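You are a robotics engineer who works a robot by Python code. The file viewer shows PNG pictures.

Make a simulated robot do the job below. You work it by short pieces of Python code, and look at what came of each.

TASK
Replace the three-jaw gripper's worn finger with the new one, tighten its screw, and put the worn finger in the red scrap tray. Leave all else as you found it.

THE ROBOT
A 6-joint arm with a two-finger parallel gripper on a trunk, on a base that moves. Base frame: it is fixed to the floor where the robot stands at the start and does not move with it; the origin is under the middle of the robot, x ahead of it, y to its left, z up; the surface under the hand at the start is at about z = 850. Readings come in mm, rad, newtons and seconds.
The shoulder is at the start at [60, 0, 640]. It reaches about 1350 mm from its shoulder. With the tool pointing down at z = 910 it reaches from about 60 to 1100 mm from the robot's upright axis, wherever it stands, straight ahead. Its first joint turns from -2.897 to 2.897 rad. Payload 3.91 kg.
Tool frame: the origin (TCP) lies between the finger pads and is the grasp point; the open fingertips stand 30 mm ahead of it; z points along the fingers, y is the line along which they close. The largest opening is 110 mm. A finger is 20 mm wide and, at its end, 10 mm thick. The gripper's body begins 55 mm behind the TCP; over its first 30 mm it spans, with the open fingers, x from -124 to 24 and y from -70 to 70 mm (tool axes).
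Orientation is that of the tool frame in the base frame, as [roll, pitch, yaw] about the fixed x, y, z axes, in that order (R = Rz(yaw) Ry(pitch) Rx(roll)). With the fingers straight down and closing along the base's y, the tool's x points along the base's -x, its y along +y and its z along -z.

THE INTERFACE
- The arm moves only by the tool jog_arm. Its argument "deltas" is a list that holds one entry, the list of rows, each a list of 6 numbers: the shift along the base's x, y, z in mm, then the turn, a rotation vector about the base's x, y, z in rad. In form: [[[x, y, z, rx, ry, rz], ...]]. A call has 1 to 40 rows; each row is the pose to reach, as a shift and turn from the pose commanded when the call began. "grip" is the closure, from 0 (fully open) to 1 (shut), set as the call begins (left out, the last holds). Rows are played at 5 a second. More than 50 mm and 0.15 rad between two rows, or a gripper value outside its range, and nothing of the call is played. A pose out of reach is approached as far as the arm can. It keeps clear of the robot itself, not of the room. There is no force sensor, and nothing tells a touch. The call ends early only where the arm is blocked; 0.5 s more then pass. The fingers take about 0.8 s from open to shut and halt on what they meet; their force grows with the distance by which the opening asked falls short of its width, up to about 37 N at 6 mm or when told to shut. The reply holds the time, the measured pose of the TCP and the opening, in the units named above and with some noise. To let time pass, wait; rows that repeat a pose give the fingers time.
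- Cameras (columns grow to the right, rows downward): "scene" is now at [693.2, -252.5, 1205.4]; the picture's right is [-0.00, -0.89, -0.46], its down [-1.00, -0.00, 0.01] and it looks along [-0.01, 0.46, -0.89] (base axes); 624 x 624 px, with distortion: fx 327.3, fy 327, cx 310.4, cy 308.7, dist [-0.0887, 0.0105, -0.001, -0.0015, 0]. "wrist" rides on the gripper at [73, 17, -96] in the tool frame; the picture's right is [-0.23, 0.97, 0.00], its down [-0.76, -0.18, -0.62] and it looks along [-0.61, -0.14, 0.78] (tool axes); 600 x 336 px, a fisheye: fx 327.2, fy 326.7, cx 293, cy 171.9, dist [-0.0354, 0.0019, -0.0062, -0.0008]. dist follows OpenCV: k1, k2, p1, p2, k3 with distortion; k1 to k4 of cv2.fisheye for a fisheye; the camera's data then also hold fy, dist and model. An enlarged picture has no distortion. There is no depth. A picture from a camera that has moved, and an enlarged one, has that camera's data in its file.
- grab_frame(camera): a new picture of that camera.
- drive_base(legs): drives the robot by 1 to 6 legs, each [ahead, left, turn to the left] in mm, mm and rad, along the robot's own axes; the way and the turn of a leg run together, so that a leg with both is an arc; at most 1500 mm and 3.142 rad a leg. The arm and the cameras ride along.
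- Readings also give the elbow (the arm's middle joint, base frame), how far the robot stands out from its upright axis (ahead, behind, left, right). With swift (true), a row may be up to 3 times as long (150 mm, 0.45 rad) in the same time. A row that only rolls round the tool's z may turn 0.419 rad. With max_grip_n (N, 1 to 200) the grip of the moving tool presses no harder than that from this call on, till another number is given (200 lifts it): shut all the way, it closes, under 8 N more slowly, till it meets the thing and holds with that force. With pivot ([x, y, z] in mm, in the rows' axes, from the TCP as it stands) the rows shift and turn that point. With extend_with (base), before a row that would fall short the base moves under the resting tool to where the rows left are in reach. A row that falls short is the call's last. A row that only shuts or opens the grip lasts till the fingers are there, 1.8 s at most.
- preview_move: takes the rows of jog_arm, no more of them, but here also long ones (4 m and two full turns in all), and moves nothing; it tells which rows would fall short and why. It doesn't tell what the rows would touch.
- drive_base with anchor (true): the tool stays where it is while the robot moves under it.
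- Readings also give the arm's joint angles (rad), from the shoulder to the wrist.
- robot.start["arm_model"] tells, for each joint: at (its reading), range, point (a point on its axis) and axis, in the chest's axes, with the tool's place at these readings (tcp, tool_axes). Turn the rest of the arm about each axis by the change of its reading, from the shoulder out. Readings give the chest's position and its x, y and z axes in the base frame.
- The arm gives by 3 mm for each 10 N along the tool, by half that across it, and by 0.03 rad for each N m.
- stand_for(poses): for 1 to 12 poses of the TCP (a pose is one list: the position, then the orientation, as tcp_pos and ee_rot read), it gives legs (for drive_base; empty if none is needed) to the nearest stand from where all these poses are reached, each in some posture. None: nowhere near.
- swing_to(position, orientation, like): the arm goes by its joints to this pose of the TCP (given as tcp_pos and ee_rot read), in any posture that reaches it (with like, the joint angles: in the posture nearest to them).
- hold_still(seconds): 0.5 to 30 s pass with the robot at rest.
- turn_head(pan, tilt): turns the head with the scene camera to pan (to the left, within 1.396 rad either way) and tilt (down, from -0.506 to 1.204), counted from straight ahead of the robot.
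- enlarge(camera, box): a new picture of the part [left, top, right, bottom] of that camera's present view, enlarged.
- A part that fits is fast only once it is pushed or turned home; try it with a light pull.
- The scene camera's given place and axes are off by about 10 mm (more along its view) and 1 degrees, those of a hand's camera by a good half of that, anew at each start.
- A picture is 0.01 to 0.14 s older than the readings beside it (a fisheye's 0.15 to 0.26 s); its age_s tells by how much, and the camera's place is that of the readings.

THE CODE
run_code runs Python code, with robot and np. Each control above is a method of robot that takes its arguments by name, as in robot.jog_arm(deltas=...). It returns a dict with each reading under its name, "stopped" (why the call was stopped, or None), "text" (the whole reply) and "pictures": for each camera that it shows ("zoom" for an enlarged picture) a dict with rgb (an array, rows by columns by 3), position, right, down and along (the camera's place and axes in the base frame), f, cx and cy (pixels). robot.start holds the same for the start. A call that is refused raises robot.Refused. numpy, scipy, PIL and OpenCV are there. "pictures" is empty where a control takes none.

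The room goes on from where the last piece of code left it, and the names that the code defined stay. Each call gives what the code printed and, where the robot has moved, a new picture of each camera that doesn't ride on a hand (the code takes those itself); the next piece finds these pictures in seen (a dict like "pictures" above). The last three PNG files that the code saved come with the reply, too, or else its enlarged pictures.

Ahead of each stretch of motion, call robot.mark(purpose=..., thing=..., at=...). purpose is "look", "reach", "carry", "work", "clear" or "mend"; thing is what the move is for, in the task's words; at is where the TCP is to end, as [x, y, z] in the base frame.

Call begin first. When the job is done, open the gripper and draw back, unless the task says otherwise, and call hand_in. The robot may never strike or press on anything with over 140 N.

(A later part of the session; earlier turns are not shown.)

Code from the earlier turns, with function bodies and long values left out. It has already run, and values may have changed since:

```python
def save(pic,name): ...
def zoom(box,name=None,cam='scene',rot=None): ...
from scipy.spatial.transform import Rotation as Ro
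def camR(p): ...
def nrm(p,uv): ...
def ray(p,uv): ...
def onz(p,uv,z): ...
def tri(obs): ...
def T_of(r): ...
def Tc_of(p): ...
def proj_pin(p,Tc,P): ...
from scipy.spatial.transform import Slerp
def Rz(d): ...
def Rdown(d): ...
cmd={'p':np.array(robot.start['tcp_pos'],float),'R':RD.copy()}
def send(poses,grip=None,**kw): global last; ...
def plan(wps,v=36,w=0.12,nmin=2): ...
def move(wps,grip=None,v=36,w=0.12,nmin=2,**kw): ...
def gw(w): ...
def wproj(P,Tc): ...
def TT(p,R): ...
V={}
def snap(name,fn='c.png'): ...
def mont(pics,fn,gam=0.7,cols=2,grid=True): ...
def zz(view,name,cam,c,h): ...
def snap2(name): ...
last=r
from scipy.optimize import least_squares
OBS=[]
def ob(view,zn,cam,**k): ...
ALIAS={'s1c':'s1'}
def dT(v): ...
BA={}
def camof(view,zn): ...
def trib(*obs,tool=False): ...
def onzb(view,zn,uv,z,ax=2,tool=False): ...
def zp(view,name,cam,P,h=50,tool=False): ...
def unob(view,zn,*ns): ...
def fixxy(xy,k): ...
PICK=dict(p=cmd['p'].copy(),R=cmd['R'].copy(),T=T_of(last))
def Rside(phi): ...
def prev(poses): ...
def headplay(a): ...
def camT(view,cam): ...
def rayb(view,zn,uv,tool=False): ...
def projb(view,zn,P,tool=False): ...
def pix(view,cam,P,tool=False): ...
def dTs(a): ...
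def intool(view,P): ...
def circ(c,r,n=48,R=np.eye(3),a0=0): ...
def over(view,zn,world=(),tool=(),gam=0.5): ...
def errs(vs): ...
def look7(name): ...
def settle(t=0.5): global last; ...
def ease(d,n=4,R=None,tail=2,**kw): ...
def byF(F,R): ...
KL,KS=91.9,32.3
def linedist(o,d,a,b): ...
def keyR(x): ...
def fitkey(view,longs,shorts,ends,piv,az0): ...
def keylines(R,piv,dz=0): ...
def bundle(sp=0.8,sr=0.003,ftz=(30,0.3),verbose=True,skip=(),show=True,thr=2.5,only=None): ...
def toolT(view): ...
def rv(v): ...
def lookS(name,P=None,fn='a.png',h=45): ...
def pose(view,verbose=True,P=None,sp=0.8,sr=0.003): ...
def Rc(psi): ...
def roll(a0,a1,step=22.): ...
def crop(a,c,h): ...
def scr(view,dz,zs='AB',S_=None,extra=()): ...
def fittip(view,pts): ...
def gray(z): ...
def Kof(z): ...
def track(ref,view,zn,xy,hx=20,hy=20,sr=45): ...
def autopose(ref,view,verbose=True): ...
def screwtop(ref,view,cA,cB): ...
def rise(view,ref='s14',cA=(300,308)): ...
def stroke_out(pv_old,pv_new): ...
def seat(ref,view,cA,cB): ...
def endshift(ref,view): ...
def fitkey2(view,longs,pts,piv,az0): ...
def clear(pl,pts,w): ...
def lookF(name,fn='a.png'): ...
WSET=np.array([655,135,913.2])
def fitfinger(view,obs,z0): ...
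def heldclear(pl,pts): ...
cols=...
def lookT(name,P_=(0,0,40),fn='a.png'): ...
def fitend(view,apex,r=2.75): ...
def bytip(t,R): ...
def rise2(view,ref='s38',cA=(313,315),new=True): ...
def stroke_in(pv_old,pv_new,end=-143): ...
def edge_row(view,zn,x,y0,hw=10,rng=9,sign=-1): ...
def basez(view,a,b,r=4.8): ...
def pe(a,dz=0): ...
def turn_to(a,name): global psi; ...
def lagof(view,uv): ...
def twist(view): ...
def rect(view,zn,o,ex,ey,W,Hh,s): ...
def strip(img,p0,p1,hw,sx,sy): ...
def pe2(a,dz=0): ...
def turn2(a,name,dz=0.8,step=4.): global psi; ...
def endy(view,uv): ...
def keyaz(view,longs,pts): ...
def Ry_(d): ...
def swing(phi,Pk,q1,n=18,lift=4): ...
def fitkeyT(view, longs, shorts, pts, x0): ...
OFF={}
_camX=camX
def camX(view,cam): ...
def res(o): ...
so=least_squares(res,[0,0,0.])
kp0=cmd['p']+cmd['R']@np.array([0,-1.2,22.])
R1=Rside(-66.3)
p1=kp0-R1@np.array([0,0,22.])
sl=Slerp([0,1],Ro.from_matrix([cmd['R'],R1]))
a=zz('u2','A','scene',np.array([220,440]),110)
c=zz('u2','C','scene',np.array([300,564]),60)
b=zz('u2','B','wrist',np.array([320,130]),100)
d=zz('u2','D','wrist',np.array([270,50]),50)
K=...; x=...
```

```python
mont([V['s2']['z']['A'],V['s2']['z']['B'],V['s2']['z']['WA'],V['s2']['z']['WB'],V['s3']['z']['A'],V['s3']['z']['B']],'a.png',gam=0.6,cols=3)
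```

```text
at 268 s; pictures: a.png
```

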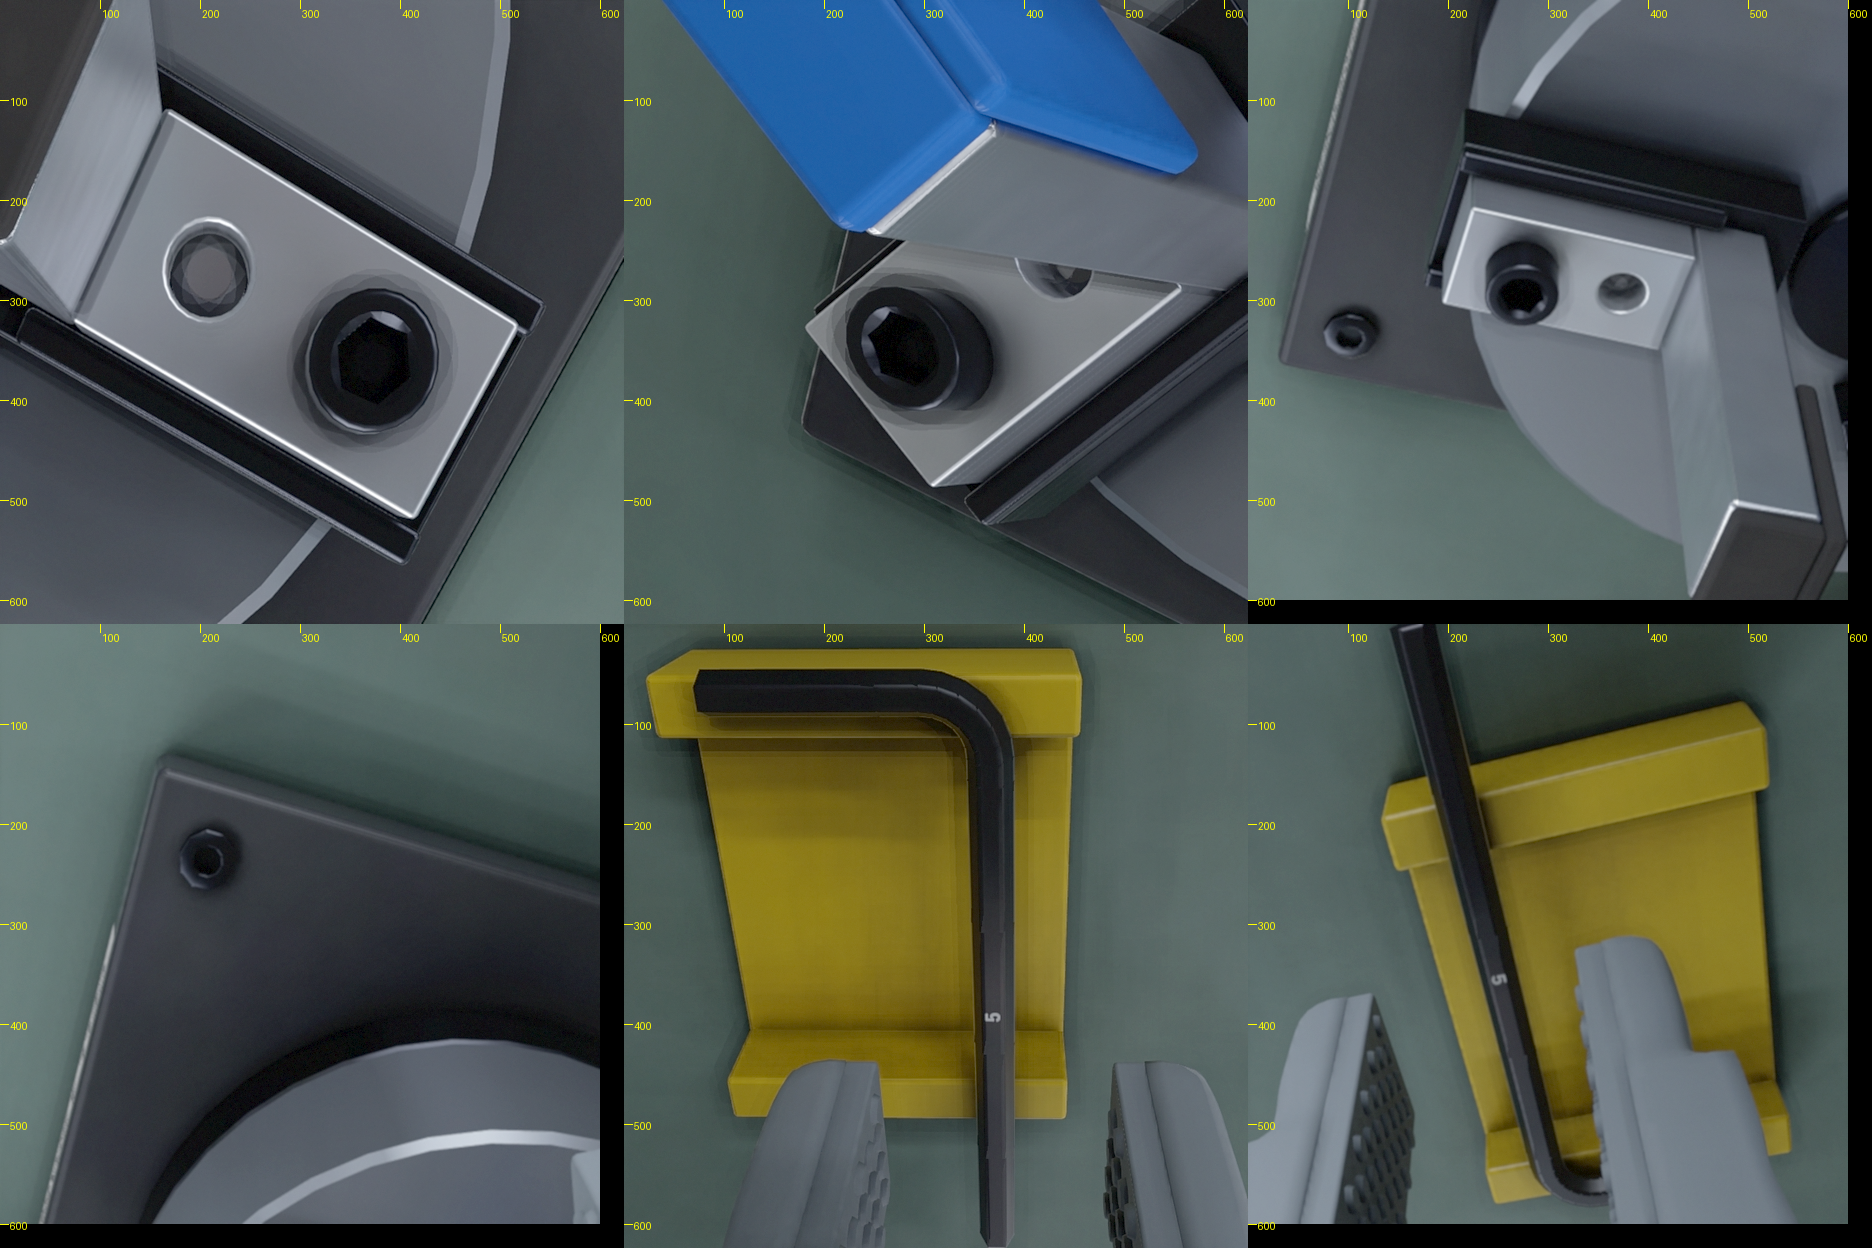

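```python
R0k=np.c_[[0,1,0.],np.cross([-1,0,0.],[0,1,0.]),[-1,0,0.]]
Rkt=Ro.from_rotvec(x[3:]).as_matrix()@R0k; tipt=x[:3].copy()
ax=np.array([np.cos(np.radians(3.8)),np.sin(np.radians(3.8)),0]); az_=np.array([np.cos(np.radians(273.8)),np.sin(np.radians(273.8)),0])
Rkw=np.c_[ax,np.cross(az_,ax),az_]; RL=Rkw@Rkt.T; tipw=np.array([574.7,271.5,866.6]); PL=tipw-RL@tipt
print(RL,PL)
sl=Slerp([0,1],Ro.from_matrix([cmd['R'],RL]))
wps=[([579,85,1015],sl(.45).as_matrix()),([578.5,180,950],sl(.92).as_matrix()),(PL+[0.4,-0.5,30],RL),(PL+[0.4,-0.2,9],RL)]
pl=plan(wps); print(len(pl),prev(pl),clear(pl,cols,5))
print([np.round(p+R@tipt) for p,R in pl])
```

```text
[[-0.07  1.    0.  ]
 [ 1.    0.07 -0.04]
 [-0.04 -0.   -1.  ]] [578.82 205.59 888.4 ]
16 every row is in reach [21.9, 19.6, 22.2, 31.2, 41.8, 51.1, 60.1, 68.6, 79.9, 72.7, 64.4, 55.1, 48.7, 58.0, 39.1, 35.3]
[array([589.,  -2., 955.]), array([587.,  12., 954.]), array([584.,  31., 952.]), array([582.,  51., 951.]), array([580.,  72., 951.]), array([578.,  92., 951.]), array([577., 113., 951.]), array([575., 134., 951.]), array([574., 154., 949.]), array([574., 174., 945.]), array([573., 195., 939.]), array([573., 216., 932.]), array([574., 237., 923.]), array([575., 264., 907.]), array([575., 271., 885.]), array([575., 271., 876.])]
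at 268 s; pictures: scene
```

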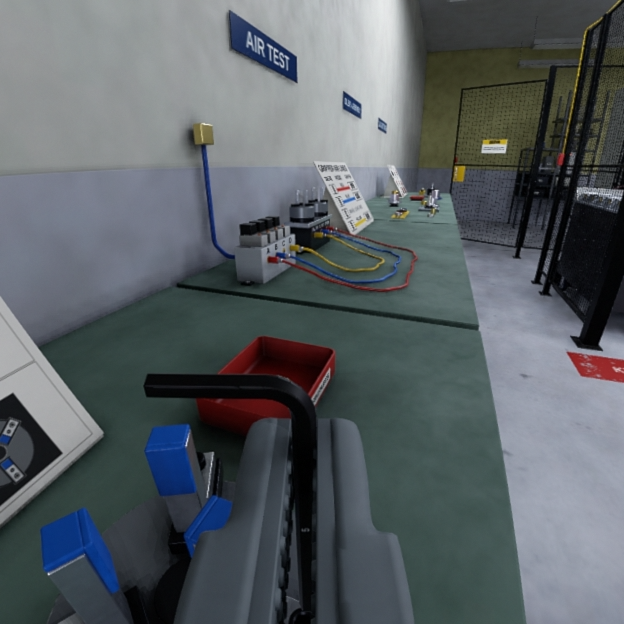

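```python
robot.mark(purpose='carry',thing='hex key (back to its yellow holder)',at=[float(v) for v in PL])
send(pl); settle()
snap2('u3')
a=zp('u3','A','C',np.array([592,195,866.]),130); b=zp('u3','B','W',np.array([585,225,866.]),100)
mont([a,b],'a.png',gam=0.6)
```

```text
t 272.1 rows 16 tcp [580.3 204.8 899.8] err [ 1.08 -0.59  2.4 ] rot mrad [-2.6   0.57  1.07] w 4.6  
t 272.6 err [ 1.08 -0.59  2.5 ] [-2.6   0.57  1.07] w 4.6
at 273 s; pictures: scene, a.png
```

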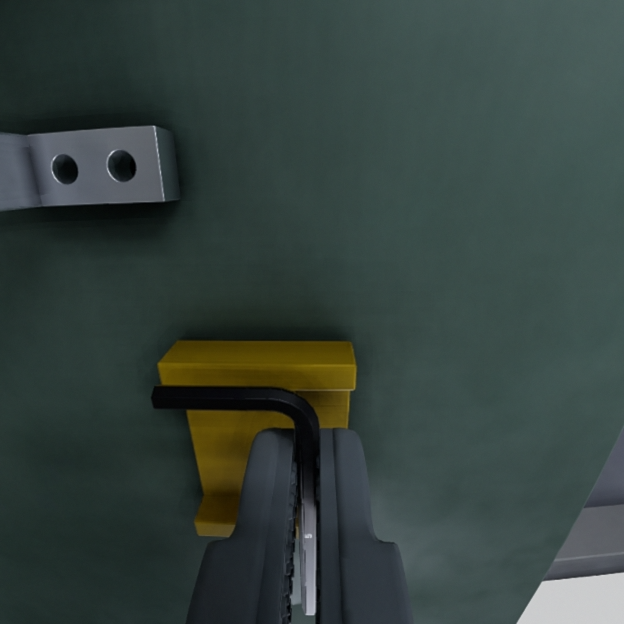

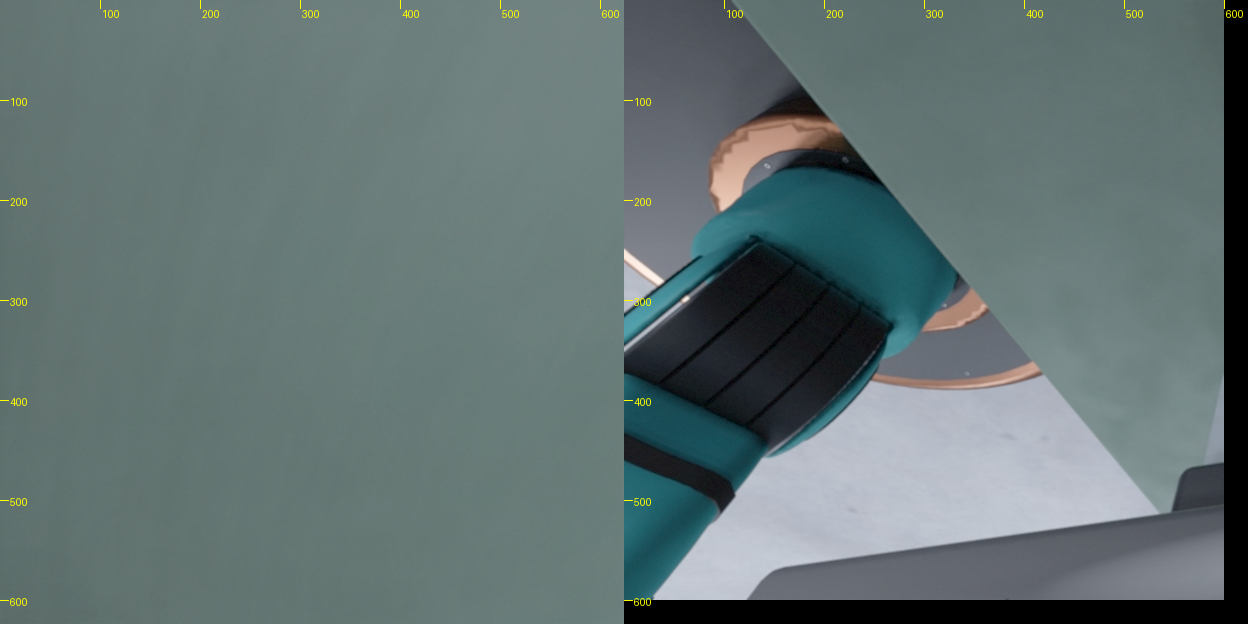

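```python
print([k for k in ('t1','t2','t3','u1','u2','u3') if k in BA['T'] or k in ALIAS])
for k in ('t1','t2','t3','u1','u2','u3'): BA['T'].pop(k,None); ALIAS.pop(k,None); OFF.pop(k,None)
OBS[:]=[o for o in OBS if o[0] not in ('t1','t2','t3','u1','u2','u3')]
keyaz('t2',[('A',(306,20)),('A',(303,140)),('C',(295,500)),('D',(317,380)),('D',(305,580))],[('A',(222,203),[KS,0,KL])])
keyaz('t3',[('A',(333,10)),('A',(342,200)),('A',(345,330)),('C',(323,580)),('D',(300,380)),('D',(286,580)),('B',(229,20))],[('A',(55,230),[KS,0,KL])])
x,K=fitkeyT('u2',[('A',(548,260)),('C',(329,20)),('C',(335,400)),('B',(120,10)),('B',(182,240)),('D',(214,10)),('D',(380,590))],
 [('A',(200,148)),('A',(400,147)),('B',(400,449))],[('A',(132,148),[KS,0,KL]),('B',(452,439),[KS,0,KL]),('C',(338,538),[0,0,0.0])],[66,0,22])
a=zp('u3','A','C',np.array([592,190,866.]),115); b=zp('u3','B','W',np.array([585,235,866.]),100)
mont([a,b],'a.png',gam=0.6)
for n in ('HA','HB','HC','HD'): print(n,projb('u3','A',BA['P'][n])[0].round(),projb('u3','B',BA['P'][n])[0].round())
```

```text
['t1', 'u1', 'u2', 'u3']
tilt deg [-1.2   0.69] az 15.77848751667042 dz -0.19181310178511327 res [-0.37  0.12 -0.46  0.76 -0.57  0.   -0.04 -0.   -0.1 ]
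tilt deg [2.31 2.1 ] az 20.094981924518994 dz 0.15785644915120486 res [ 0.29  0.22 -0.08 -0.31  0.27  0.42 -0.16  0.01  0.05  0.03  0.08]
tip [67.13  0.39 19.12] rot deg [-0.32  2.14  0.15] res [-0.43  0.07  0.31 -0.28 -0.66 -0.1   0.09 -0.   -0.06  0.12 -0.52 -0.01  0.4  -0.01  0.25 -0.05 -0.13 -0.11  0.35]
HA [ 46. 258.] [549. 436.]
HB [546. 261.] [260. 489.]
HC [127. 667.] [531.  29.]
HD [523. 673.] [141. 129.]
at 273 s; pictures: a.png
```

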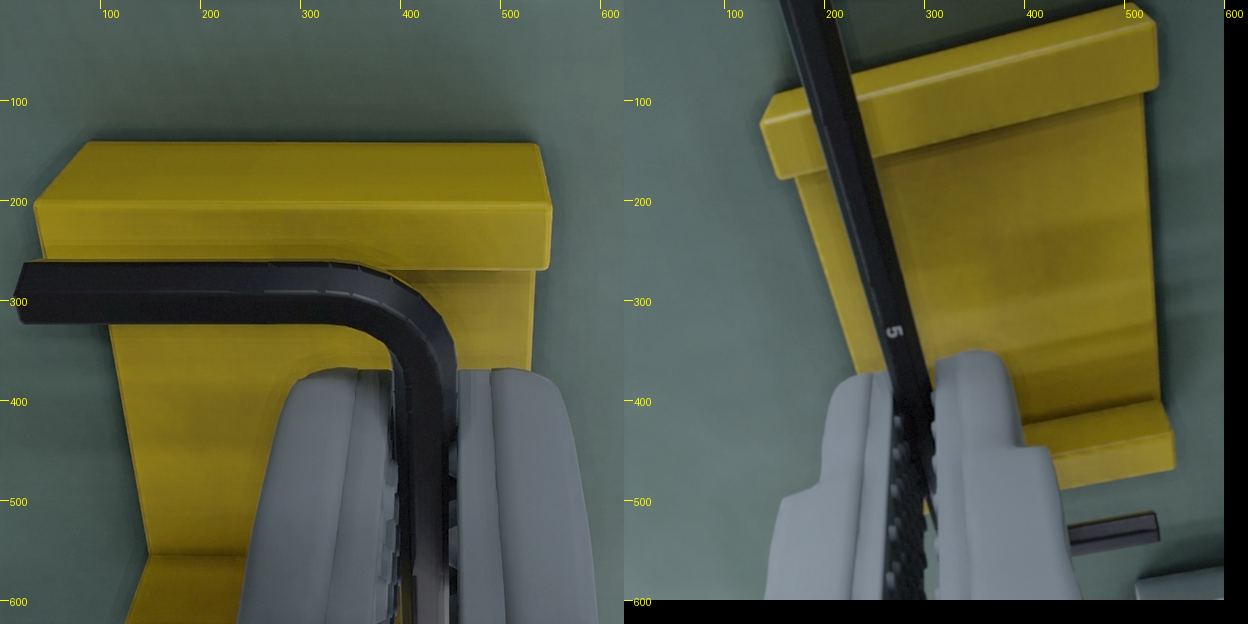

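```python
co,r1=trib(('u3','A',(35,204)),('u3','B',(550,469)),tool=True); print('outer corner',co,r1)
ke,r2=trib(('u3','A',(19,292)),('u3','B',(533,527)),tool=True); print('key end',ke,r2)
T=V['u3']['T']; W_=lambda q:T[:3,3]+T[:3,:3]@q
print(W_(co),W_(ke))
zt=W_(co)[2]
for uv in ((35,204),(552,207),(548,268)): print(uv,onzb('u3','A',uv,zt))
for uv in ((137,124),(156,179),(532,22),(534,88),(549,432)): print(uv,onzb('u3','B',uv,zt))
# how it lay at first
for uv in ((23,55),(457,55),(455,112),(33,112)): print('s3',uv,onzb('s3','A',uv,864))
for uv in ((72,66),(200,66),(367,200),(372,600)): print('s3 key',uv,onzb('s3','A',uv,866.5))
```

```text
outer corner [-24.27  38.62  36.48] [0.08, 0.08]
key end [-24.98  32.93  22.38] [0.32, 0.32]
[620.51 181.81 864.32] [614.88 181.28 878.45]
(35, 204) [620.42 181.8  864.32]
(552, 207) [569.46 178.79 864.32]
(548, 268) [569.09 185.9  864.32]
(137, 124) [565.36 248.77 864.32]
(156, 179) [565.9  241.51 864.32]
(532, 22) [616.72 252.02 864.32]
(534, 88) [617.06 244.43 864.32]
(549, 432) [620.23 189.77 864.32]
s3 (23, 55) [620.61 181.4  864.  ]
s3 (457, 55) [569.74 178.5  864.  ]
s3 (455, 112) [569.31 185.55 864.  ]
s3 (33, 112) [620.39 188.52 864.  ]
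s3 key (72, 66) [613.92 181.61 866.5 ]
s3 key (200, 66) [599.21 180.77 866.5 ]
s3 key (367, 200) [579.32 196.76 866.5 ]
s3 key (372, 600) [575.11 269.37 866.5 ]
at 273 s; pictures: none, as the robot has not moved
```

```python
robot.mark(purpose='carry',thing='hex key (back to its yellow holder)',at=[579.3,206.8,888.4])
ease([-0.9,1.9,-11.2],n=4,tail=1)
snap2('v1')
ke=onzb
a=zp('v1','A','C',np.array([592,190,866.]),115); b=zp('v1','B','W',np.array([585,235,866.]),100)
mont([a,b],'a.png',gam=0.6)
```

```text
t 273.6 rows 5 tcp [577.6 206.9 889.3] err [-0.72 -0.39  3.1 ] rot mrad [-0.47 -1.29  1.15] w 4.6
at 274 s; pictures: scene, a.png
```

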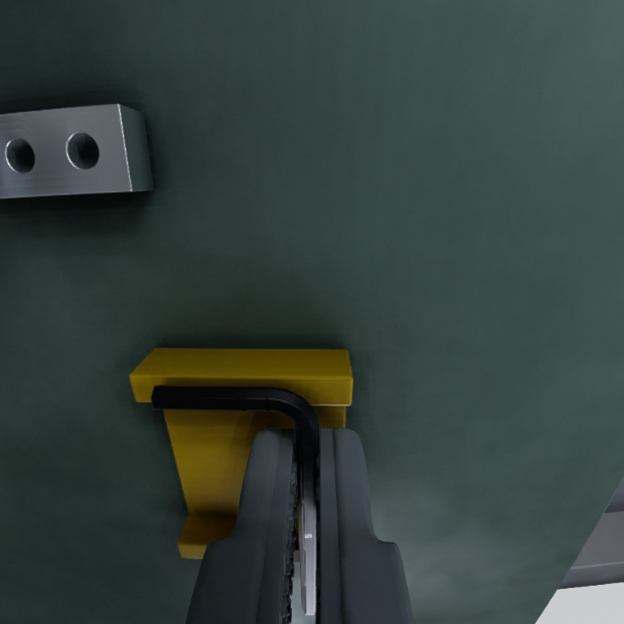

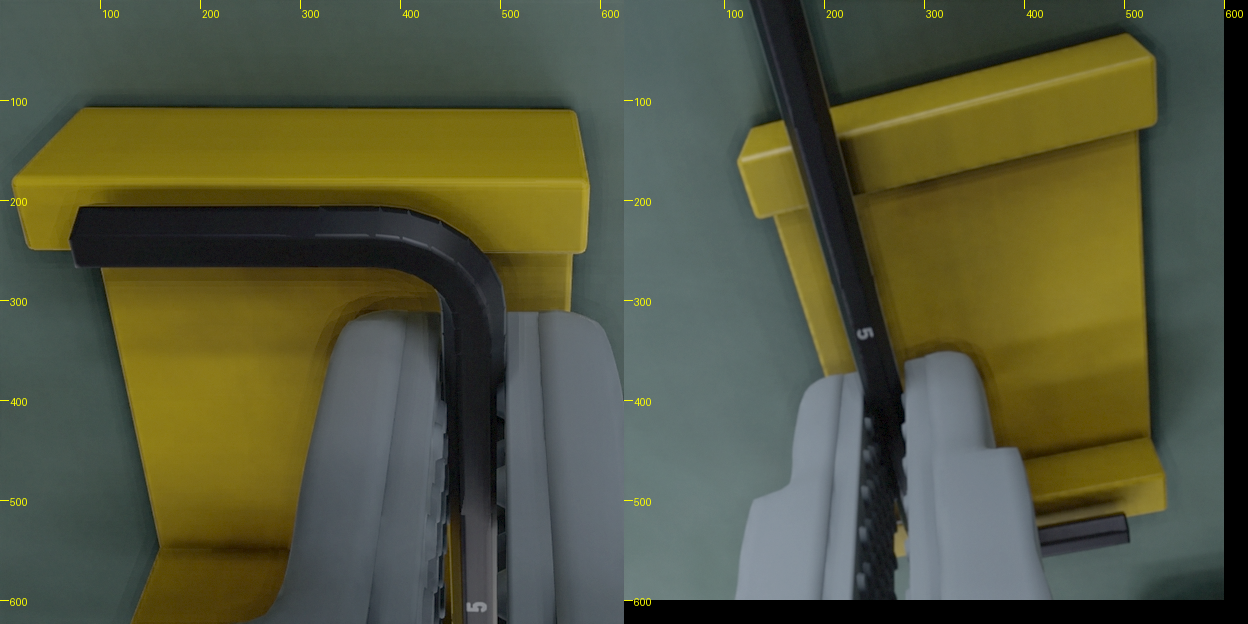

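```python
co,r1=trib(('v1','A',(12,180)),('v1','B',(542,510)),tool=True); ke,r2=trib(('v1','A',(75,236)),('v1','B',(503,528)),tool=True)
T=V['v1']['T']; gap=(T[:3,:3]@(ke-co))[2]-2.5; print('gap',gap,r1,r2)
send([(cmd['p']-[0,0,float(np.clip(gap+0.2,0.5,1.8))],cmd['R'])])
robot.mark(purpose='clear',thing='hex key',at=[float(v) for v in cmd['p']+[0,0,3]])
send([(cmd['p'].copy(),cmd['R'])],grip=gw(28))
RW=Rdown(3.5); print(WSET)
sl=Slerp([0,1],Ro.from_matrix([cmd['R'],RW]))
wps=[(cmd['p']+[0,0,32],sl(.03).as_matrix()),([605,190,957],sl(.55).as_matrix()),([645,145,958],sl(.97).as_matrix()),([654.8,135.2,946],RW)]
pl=plan(wps); print(len(pl),prev(pl),clear(pl,cols,28))
snap2('v2'); a=zp('v2','A','C',np.array([592,190,866.]),115); b=zp('v2','B','W',np.array([585,235,866.]),100)
mont([a,b],'a.png',gam=0.6)
```

```text
gap 2.549483441115468 [0.43, 0.43] [0.35, 0.35]
t 274.0 rows 1 tcp [577.2 207.1 889.1] err [-1.12 -0.19  4.7 ] rot mrad [ 2.6  -2.26  1.19] w 4.6  
t 274.6 rows 1 tcp [578.  206.5 887.4] err [-0.32 -0.79  3.  ] rot mrad [ 3.59 -2.01  1.18] w 27.9  
[655.  135.  913.2]
16 every row is in reach [34.4, 42.5, 45.2, 50.6, 56.8, 56.6, 55.7, 61.7, 54.2, 46.3, 37.6, 28.7, 21.1, 18.0, 13.4, 8.2]
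at 275 s; pictures: scene, a.png
```

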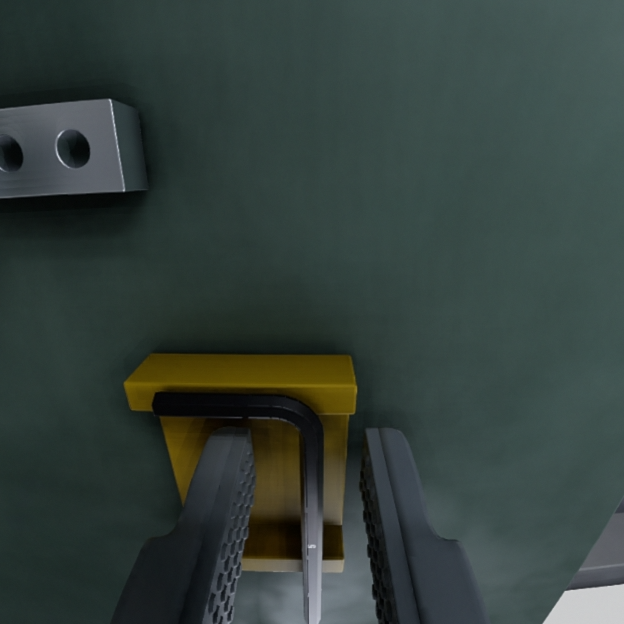

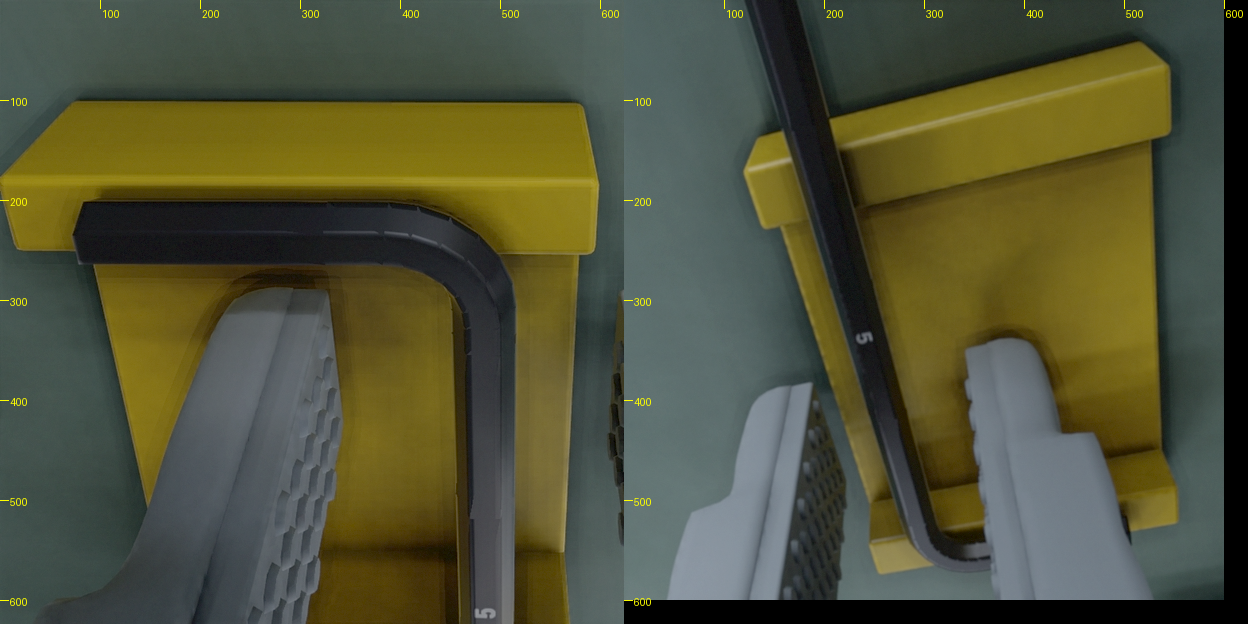

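```python
a=zz('v2','C','scene',np.array([80,150]),80); b=zz('v2','D','wrist',np.array([480,190]),100)
def full(v): V[v]['z']['full_s']=V[v]['sfull']
for v in ('v2','u1','u2','t2','t3'): full(v)
print([onzb('v2','full_s',uv,860) for uv in ((110,99),(124,192),(73,149))])
# tray rim from the start picture and the side views
V['s0']['z']['st']=robot.start['pictures']['scene']
mont([a,b,V['s0']['z']['st'],V['u1']['sfull']],'a.png',gam=0.6)
```

```text
[array([617.08, 125.18, 860.  ]), array([616.23, 141.06, 860.  ]), array([625.41, 133.53, 860.  ])]
at 275 s; pictures: a.png
```

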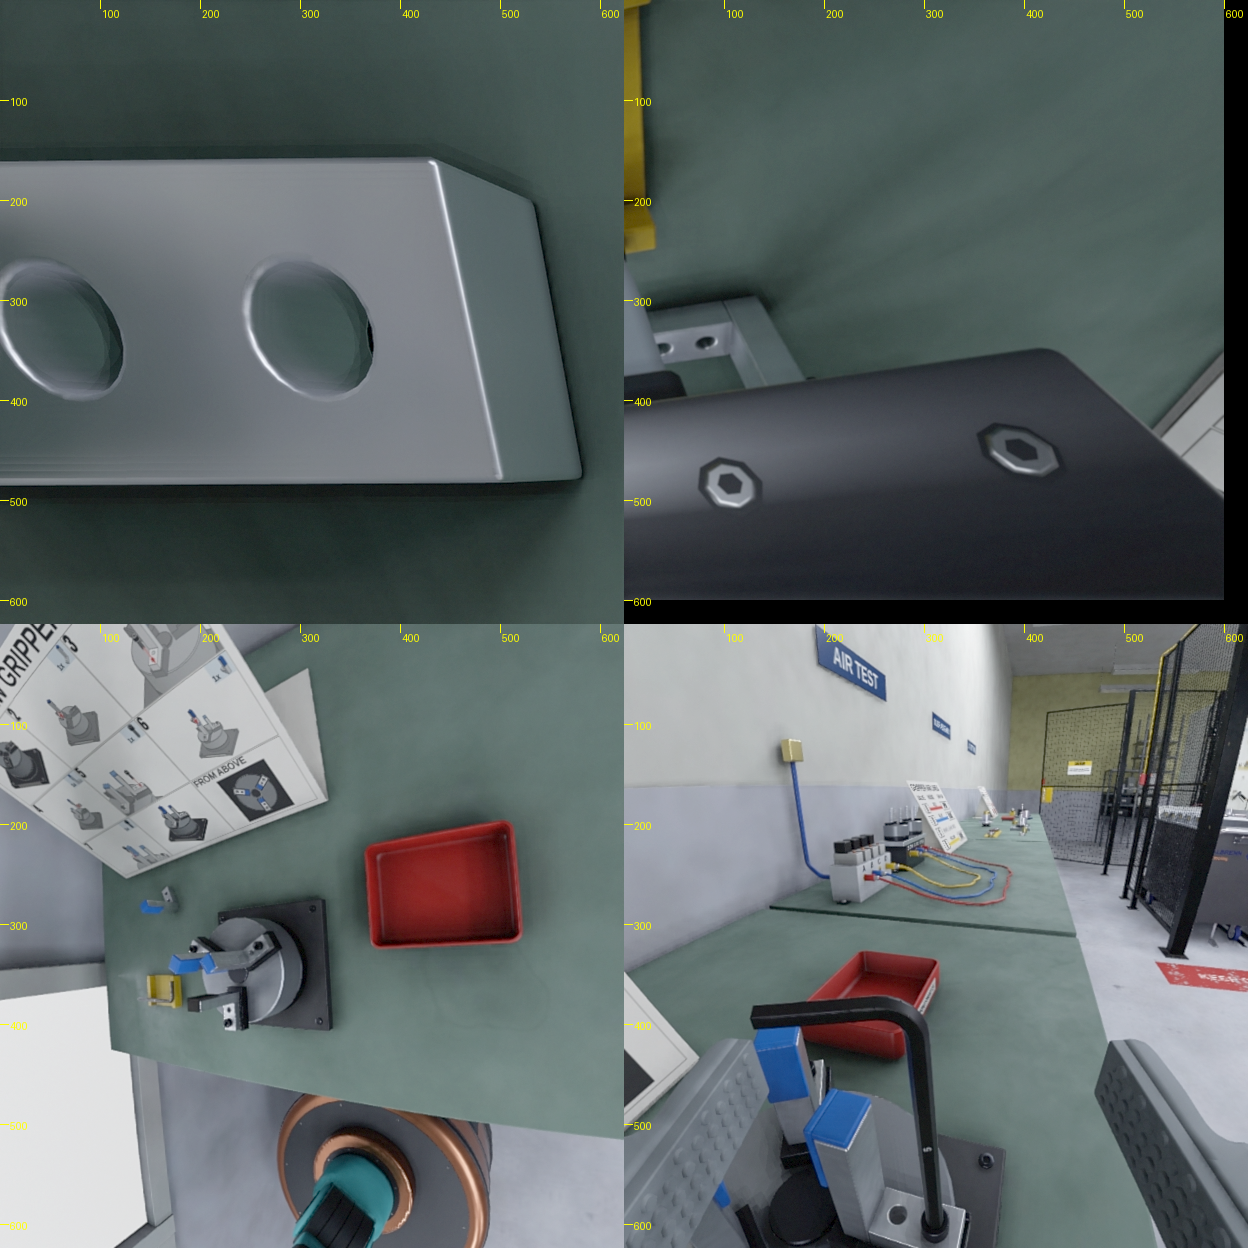

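```python
print(trib(('s0','st',(512,197)),('u1','full_s',(237,327)),('u2','full_s',(258,336))))
print(trib(('s0','st',(522,318)),('u1','full_s',(317,335)),('u2','full_s',(336,348))))
print(trib(('s0','st',(372,324)),('t3','full_s',(553,92))))
for z in (880,885,890): print(z,[onzb('s0','st',uv,z)[:2].round() for uv in ((365,222),(513,196),(523,318),(371,325))])
wps=[(cmd['p']+[0,0,32],sl(.03).as_matrix()),([605,190,957],sl(.58).as_matrix()),([648,142,960],sl(.99).as_matrix()),([655,135,942],RW),(WSET,RW)]
pl=plan(wps); print(len(pl),prev(pl),clear(pl,cols,28))
wf=np.array([[654.5+a*np.cos(.061)-b*np.sin(.061),135.3+a*np.sin(.061)+b*np.cos(.061),z] for a in (-7,0,9) for b in (-8,8) for z in (880,890,900,910)])
print(clear(pl,wf-[0,0,2],28)); print([p.round() for p,R in pl])
```

```text
(array([ 789.77, -285.19,  882.55]), [1.73, 1.64, 3.36])
(array([ 681.45, -291.24,  885.71]), [0.83, 1.64, 2.34])
(array([ 673.28, -154.76,  884.86]), [0.37, 0.37])
880 [array([ 782., -146.]), array([ 790., -287.]), array([ 681., -293.]), array([ 672., -152.])]
885 [array([ 781., -148.]), array([ 788., -287.]), array([ 681., -292.]), array([ 673., -154.])]
890 [array([ 780., -150.]), array([ 787., -286.]), array([ 681., -292.]), array([ 673., -155.])]
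17 every row is in reach [34.4, 42.5, 44.9, 49.8, 55.7, 57.6, 57.1, 63.2, 55.9, 47.7, 37.8, 28.1, 21.3, 20.0, 10.3, 5.3, 5.3]
[34.4, 43.6, 46.5, 51.8, 57.7, 62.7, 66.3, 62.8, 55.6, 47.5, 37.8, 28.6, 22.8, 22.0, 12.3, 5.7, 5.7]
[array([578., 207., 895.]), array([578., 207., 918.]), array([579., 207., 928.]), array([581., 205., 937.]), array([585., 203., 944.]), array([589., 201., 949.]), array([594., 198., 953.]), array([599., 194., 955.]), array([604., 191., 957.]), array([610., 186., 958.]), array([616., 179., 959.]), array([624., 170., 959.]), array([633., 159., 960.]), array([642., 149., 960.]), array([654., 136., 949.]), array([655., 135., 923.]), array([655., 135., 913.])]
at 275 s; pictures: scene
```

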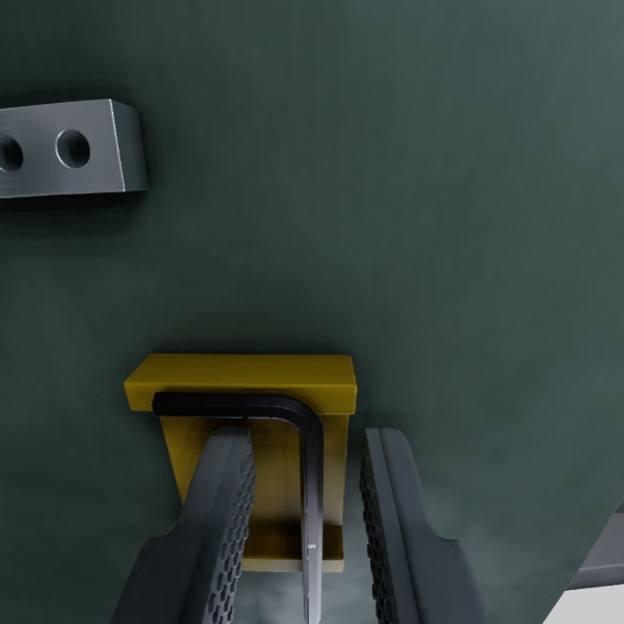

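```python
pl2=pl[:14]+[(np.array(p,float),RW) for p in ([650,140,958],[654.5,135.7,950],[655,135,936],[655,135,921],WSET)]
print(max(Ro.from_matrix(pl2[i+1][1]@pl2[i][1].T).magnitude() for i in range(len(pl2)-1)), clear(pl2,cols,36))
robot.mark(purpose='reach',thing='worn finger',at=[654.5,135.3,915.5])
send(pl2,grip=gw(36)); settle()
snap2('v3'); Pw=np.array([650,135.,895]); a=zp('v3','A','C',Pw,130); b=zp('v3','B','W',Pw,100)
mont([a,b],'a.png',gam=0.6)
```

```text
0.11818300873530468 [34.4, 42.5, 44.9, 49.8, 55.7, 57.6, 57.1, 63.3, 56.1, 47.7, 37.8, 28.1, 21.8, 20.0, 18.7, 13.5, 9.3, 9.3, 9.3]
t 279.1 rows 19 tcp [653.8 135.9 916.2] err [-1.2  0.9  3. ] rot mrad [-1.59 -0.09 -3.49] w 35.5  
t 279.6 err [-1.2  0.8  2.9] [-1.59 -0.09 -3.49] w 35.5
at 280 s; pictures: scene, a.png
```

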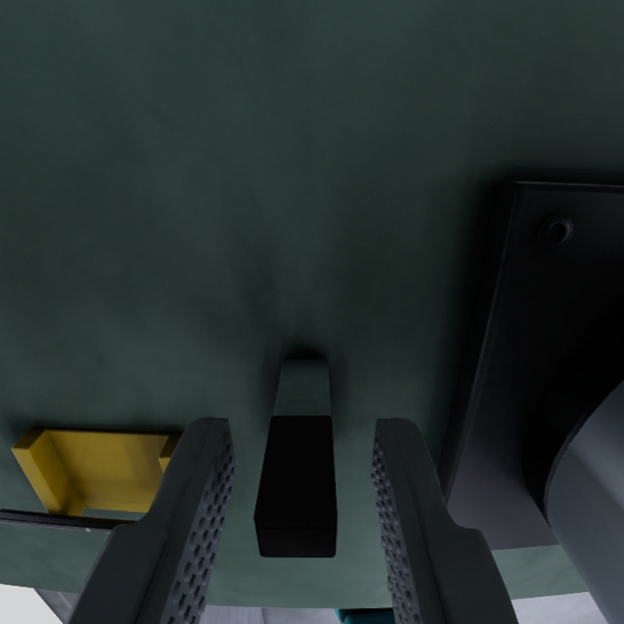

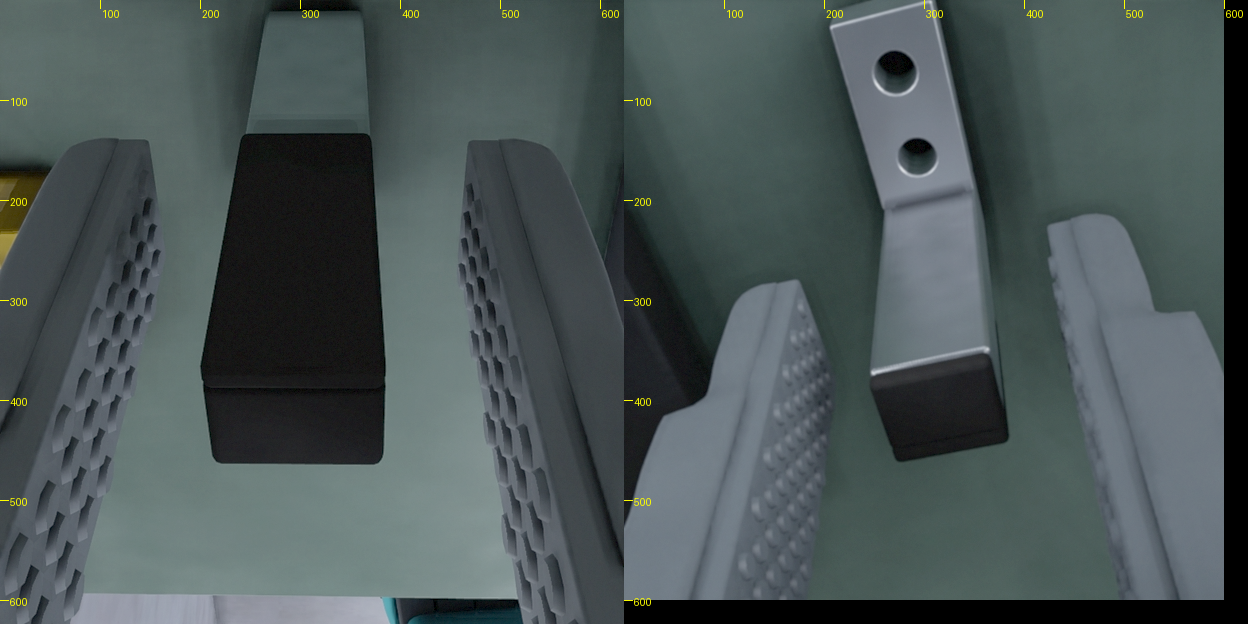

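```python
wps=[([656,135,955],RW),([700,100,1012],RW),([738,0,1022],RW),([745,-135,990],RW),([746,-212,955],RW),([746,-219.5,927],RW)]
pl=plan(wps,v=34)
cols2=cols[cols[:,1]<100]
fp=np.array([[a,b,c] for a in (-9,8,38) for b in (-8,8) for c in (56,66)]+[[a,b,c] for a in (-9,8) for b in (-8,8) for c in (10,30)])
def dist_disc(q):
    r=np.hypot(q[:,0]-646.5,q[:,1]+5.6)-70; h=q[:,2]-946
    return np.where((r>0)&(h>0),np.hypot(r,h),np.maximum(r,h)).min()
def dsheet(q):
    a=np.array([855,-91,850.]); u=np.array([795-855,325+91,0.]); u/=np.linalg.norm(u); nh=np.array([-u[1],u[0],0]); n=nh*np.cos(np.radians(28))+np.array([0,0,np.sin(np.radians(28))])
    return ((q-a)@n).min()
hd=np.array([[-124,b,c] for b in (-30,30) for c in (-20,-130)])
print(len(pl),prev(pl)); print(clear(pl,cols2,16))
print([round(float(dist_disc(p+fp@R.T))) for p,R in pl]); print([round(float(np.linalg.norm((p+fp@R.T)[:,None]-cols2[None],axis=2).min())) for p,R in pl]); print([round(float(dsheet(p+hd@R.T))) for p,R in pl])
print([p.round() for p,R in pl])
```

```text
17 every row is in reach
[36.4, 38.1, 51.1, 64.1, 54.5, 45.6, 51.9, 57.5, 58.8, 58.9, 69.6, 77.9, 86.5, 106.2, 121.6, 126.3, 127.3]
[62, 62, 58, 41, 23, 6, 9, 10, 8, 4, 28, 55, 84, 116, 139, 146, 147]
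[106, 99, 94, 77, 58, 39, 25, 32, 31, 39, 64, 91, 121, 154, 181, 191, 194]
[78, 89, 97, 92, 84, 77, 71, 70, 70, 69, 68, 66, 65, 63, 59, 50, 46]
[array([655., 135., 922.]), array([656., 135., 946.]), array([663., 131., 975.]), array([ 685.,  115., 1001.]), array([ 703.,   96., 1013.]), array([ 717.,   70., 1018.]), array([ 730.,   37., 1021.]), array([ 738.,    4., 1022.]), array([ 740.,  -27., 1020.]), array([ 742.,  -58., 1014.]), array([ 744.,  -90., 1005.]), array([ 745., -121.,  995.]), array([ 745., -152.,  985.]), array([ 746., -187.,  973.]), array([ 746., -211.,  957.]), array([ 746., -218.,  936.]), array([ 746., -220.,  927.])]
at 280 s; pictures: scene
```

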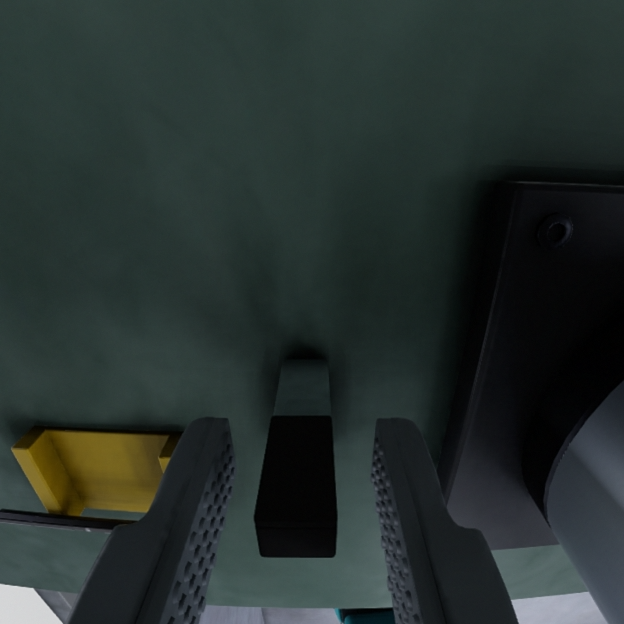

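```python
wps=[([657,135,957],RW),([708,102,1020],RW),([747,0,1030],RW),([748,-135,998],RW),([746,-212,957],RW),([746,-219.5,927],RW)]
pl=plan(wps,v=34); print([round(float(dist_disc(p+fp@R.T))) for p,R in pl], min(dsheet(p+hd@R.T) for p,R in pl))
send([(cmd['p'].copy(),RW)],grip=1.0)
if 13<last['grip_width']<18:
    robot.mark(purpose='carry',thing='worn finger (to the red scrap tray)',at=[746,-219.5,918.5])
    send(pl); settle()
snap2('v4'); Pw=np.array([735,-220.,865]); a=zp('v4','A','C',Pw,250); b=zp('v4','B','W',Pw,160)
mont([a,b],'a.png',gam=0.6)
```

```text
[62, 62, 59, 44, 31, 18, 16, 18, 16, 13, 30, 57, 86, 117, 139, 146, 147] 45.70103694842554
t 280.2 rows 1 tcp [653.8 136.2 915.9] err [-1.2  1.2  2.7] rot mrad [-2.71  1.84 -3.49] w 15.5  
t 284.8 rows 17 tcp [ 746.1 -218.9  931.1] err [0.1 0.6 4.1] rot mrad [-1.71  1.9  -3.49] w 15.5  
t 285.3 err [0.  0.4 4.1] [-1.71  1.9  -3.49] w 15.5
at 285 s; pictures: scene, a.png
```

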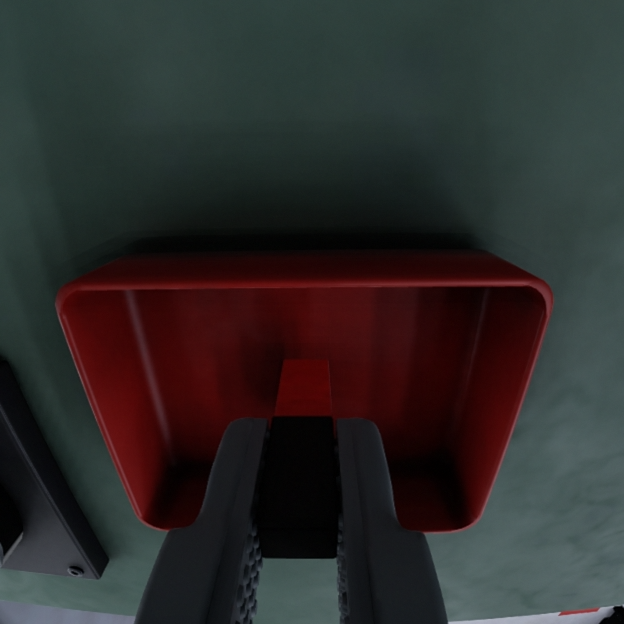

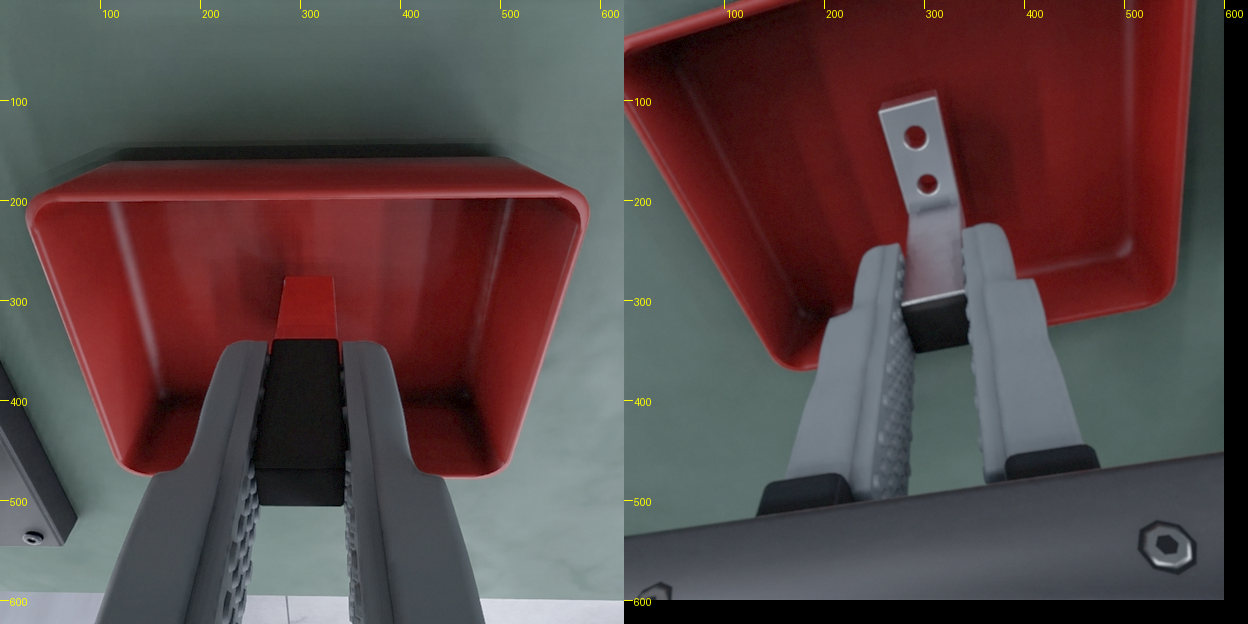

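```python
robot.mark(purpose='carry',thing='worn finger (to the red scrap tray)',at=[746,-219.5,918.0])
ease([0,0,-13.6],n=4,tail=1)
snap2('v5'); Pw=np.array([735,-220.,865]); a=zp('v5','A','C',np.array([755,-219.,853]),70); b=zp('v5','B','W',np.array([715,-221.,858]),50)
mont([a,b],'a.png',gam=0.6)
```

```text
t 286.4 rows 5 tcp [ 744.5 -219.   917.9] err [-1.5  0.5  4.5] rot mrad [-1.71  1.9  -3.49] w 15.5
at 286 s; pictures: scene, a.png
```

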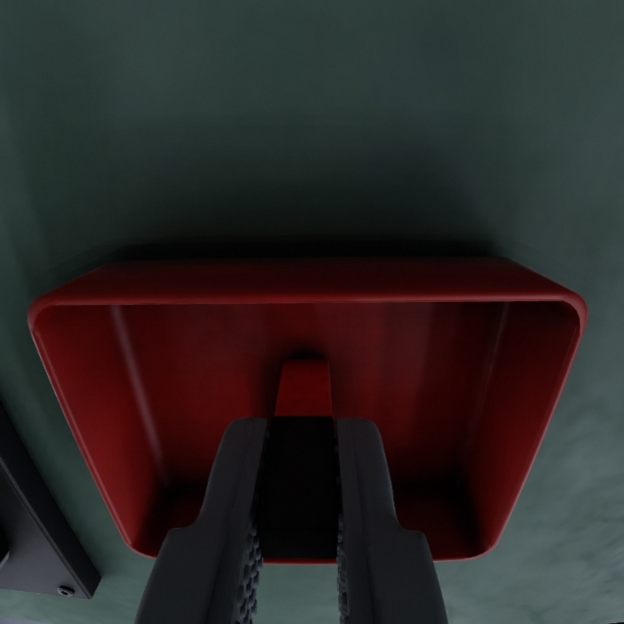

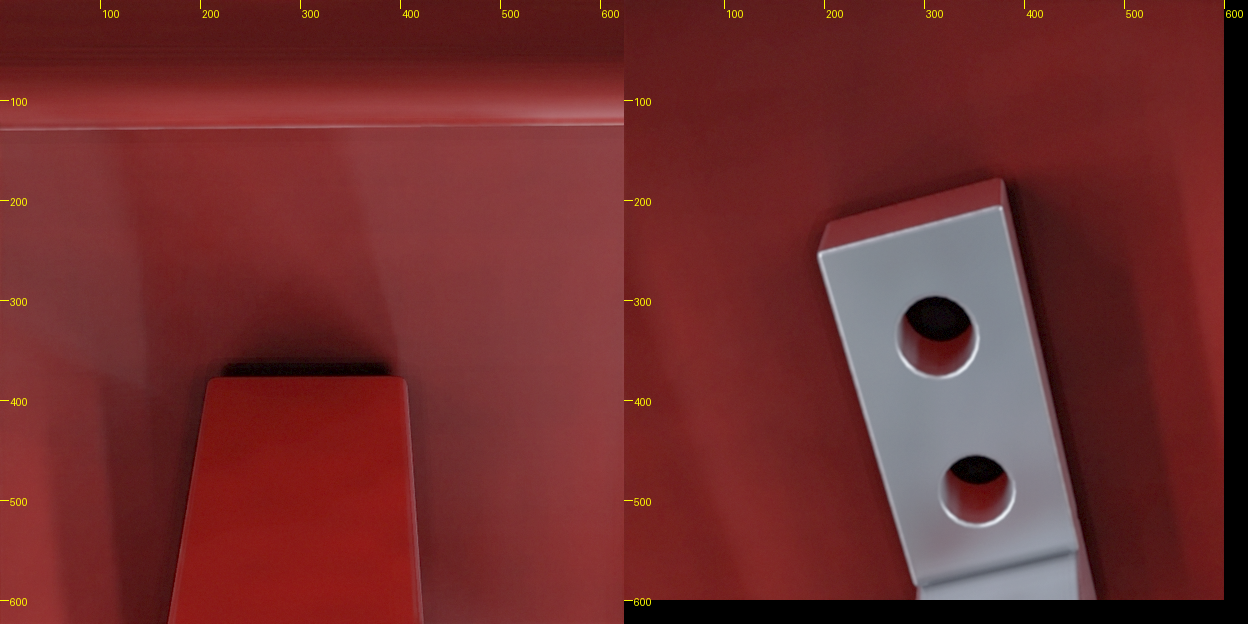

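```python
send([(cmd['p']-[0,0,1.8],RW),(cmd['p']-[0,0,1.8],RW)])
snap2('v6'); a=zp('v6','A','C',np.array([755,-219.,853]),70)
robot.mark(purpose='clear',thing='worn finger',at=[650,-110,1130])
send([(cmd['p'].copy(),RW)],grip=gw(50))
snap2('v7'); b=zp('v7','A','C',np.array([755,-219.,873]),140)
mont([a,b],'a.png',gam=0.6)
```

```text
t 286.9 rows 2 tcp [ 744.7 -219.1  917.8] err [-1.3  0.4  6.2] rot mrad [ 0.42  3.03 -4.49] w 15.5  
t 287.6 rows 1 tcp [ 744.2 -219.5  913.2] err [-1.8  0.   1.6] rot mrad [ 0.95 -5.95 -2.49] w 50.6
at 288 s; pictures: scene, a.png
```

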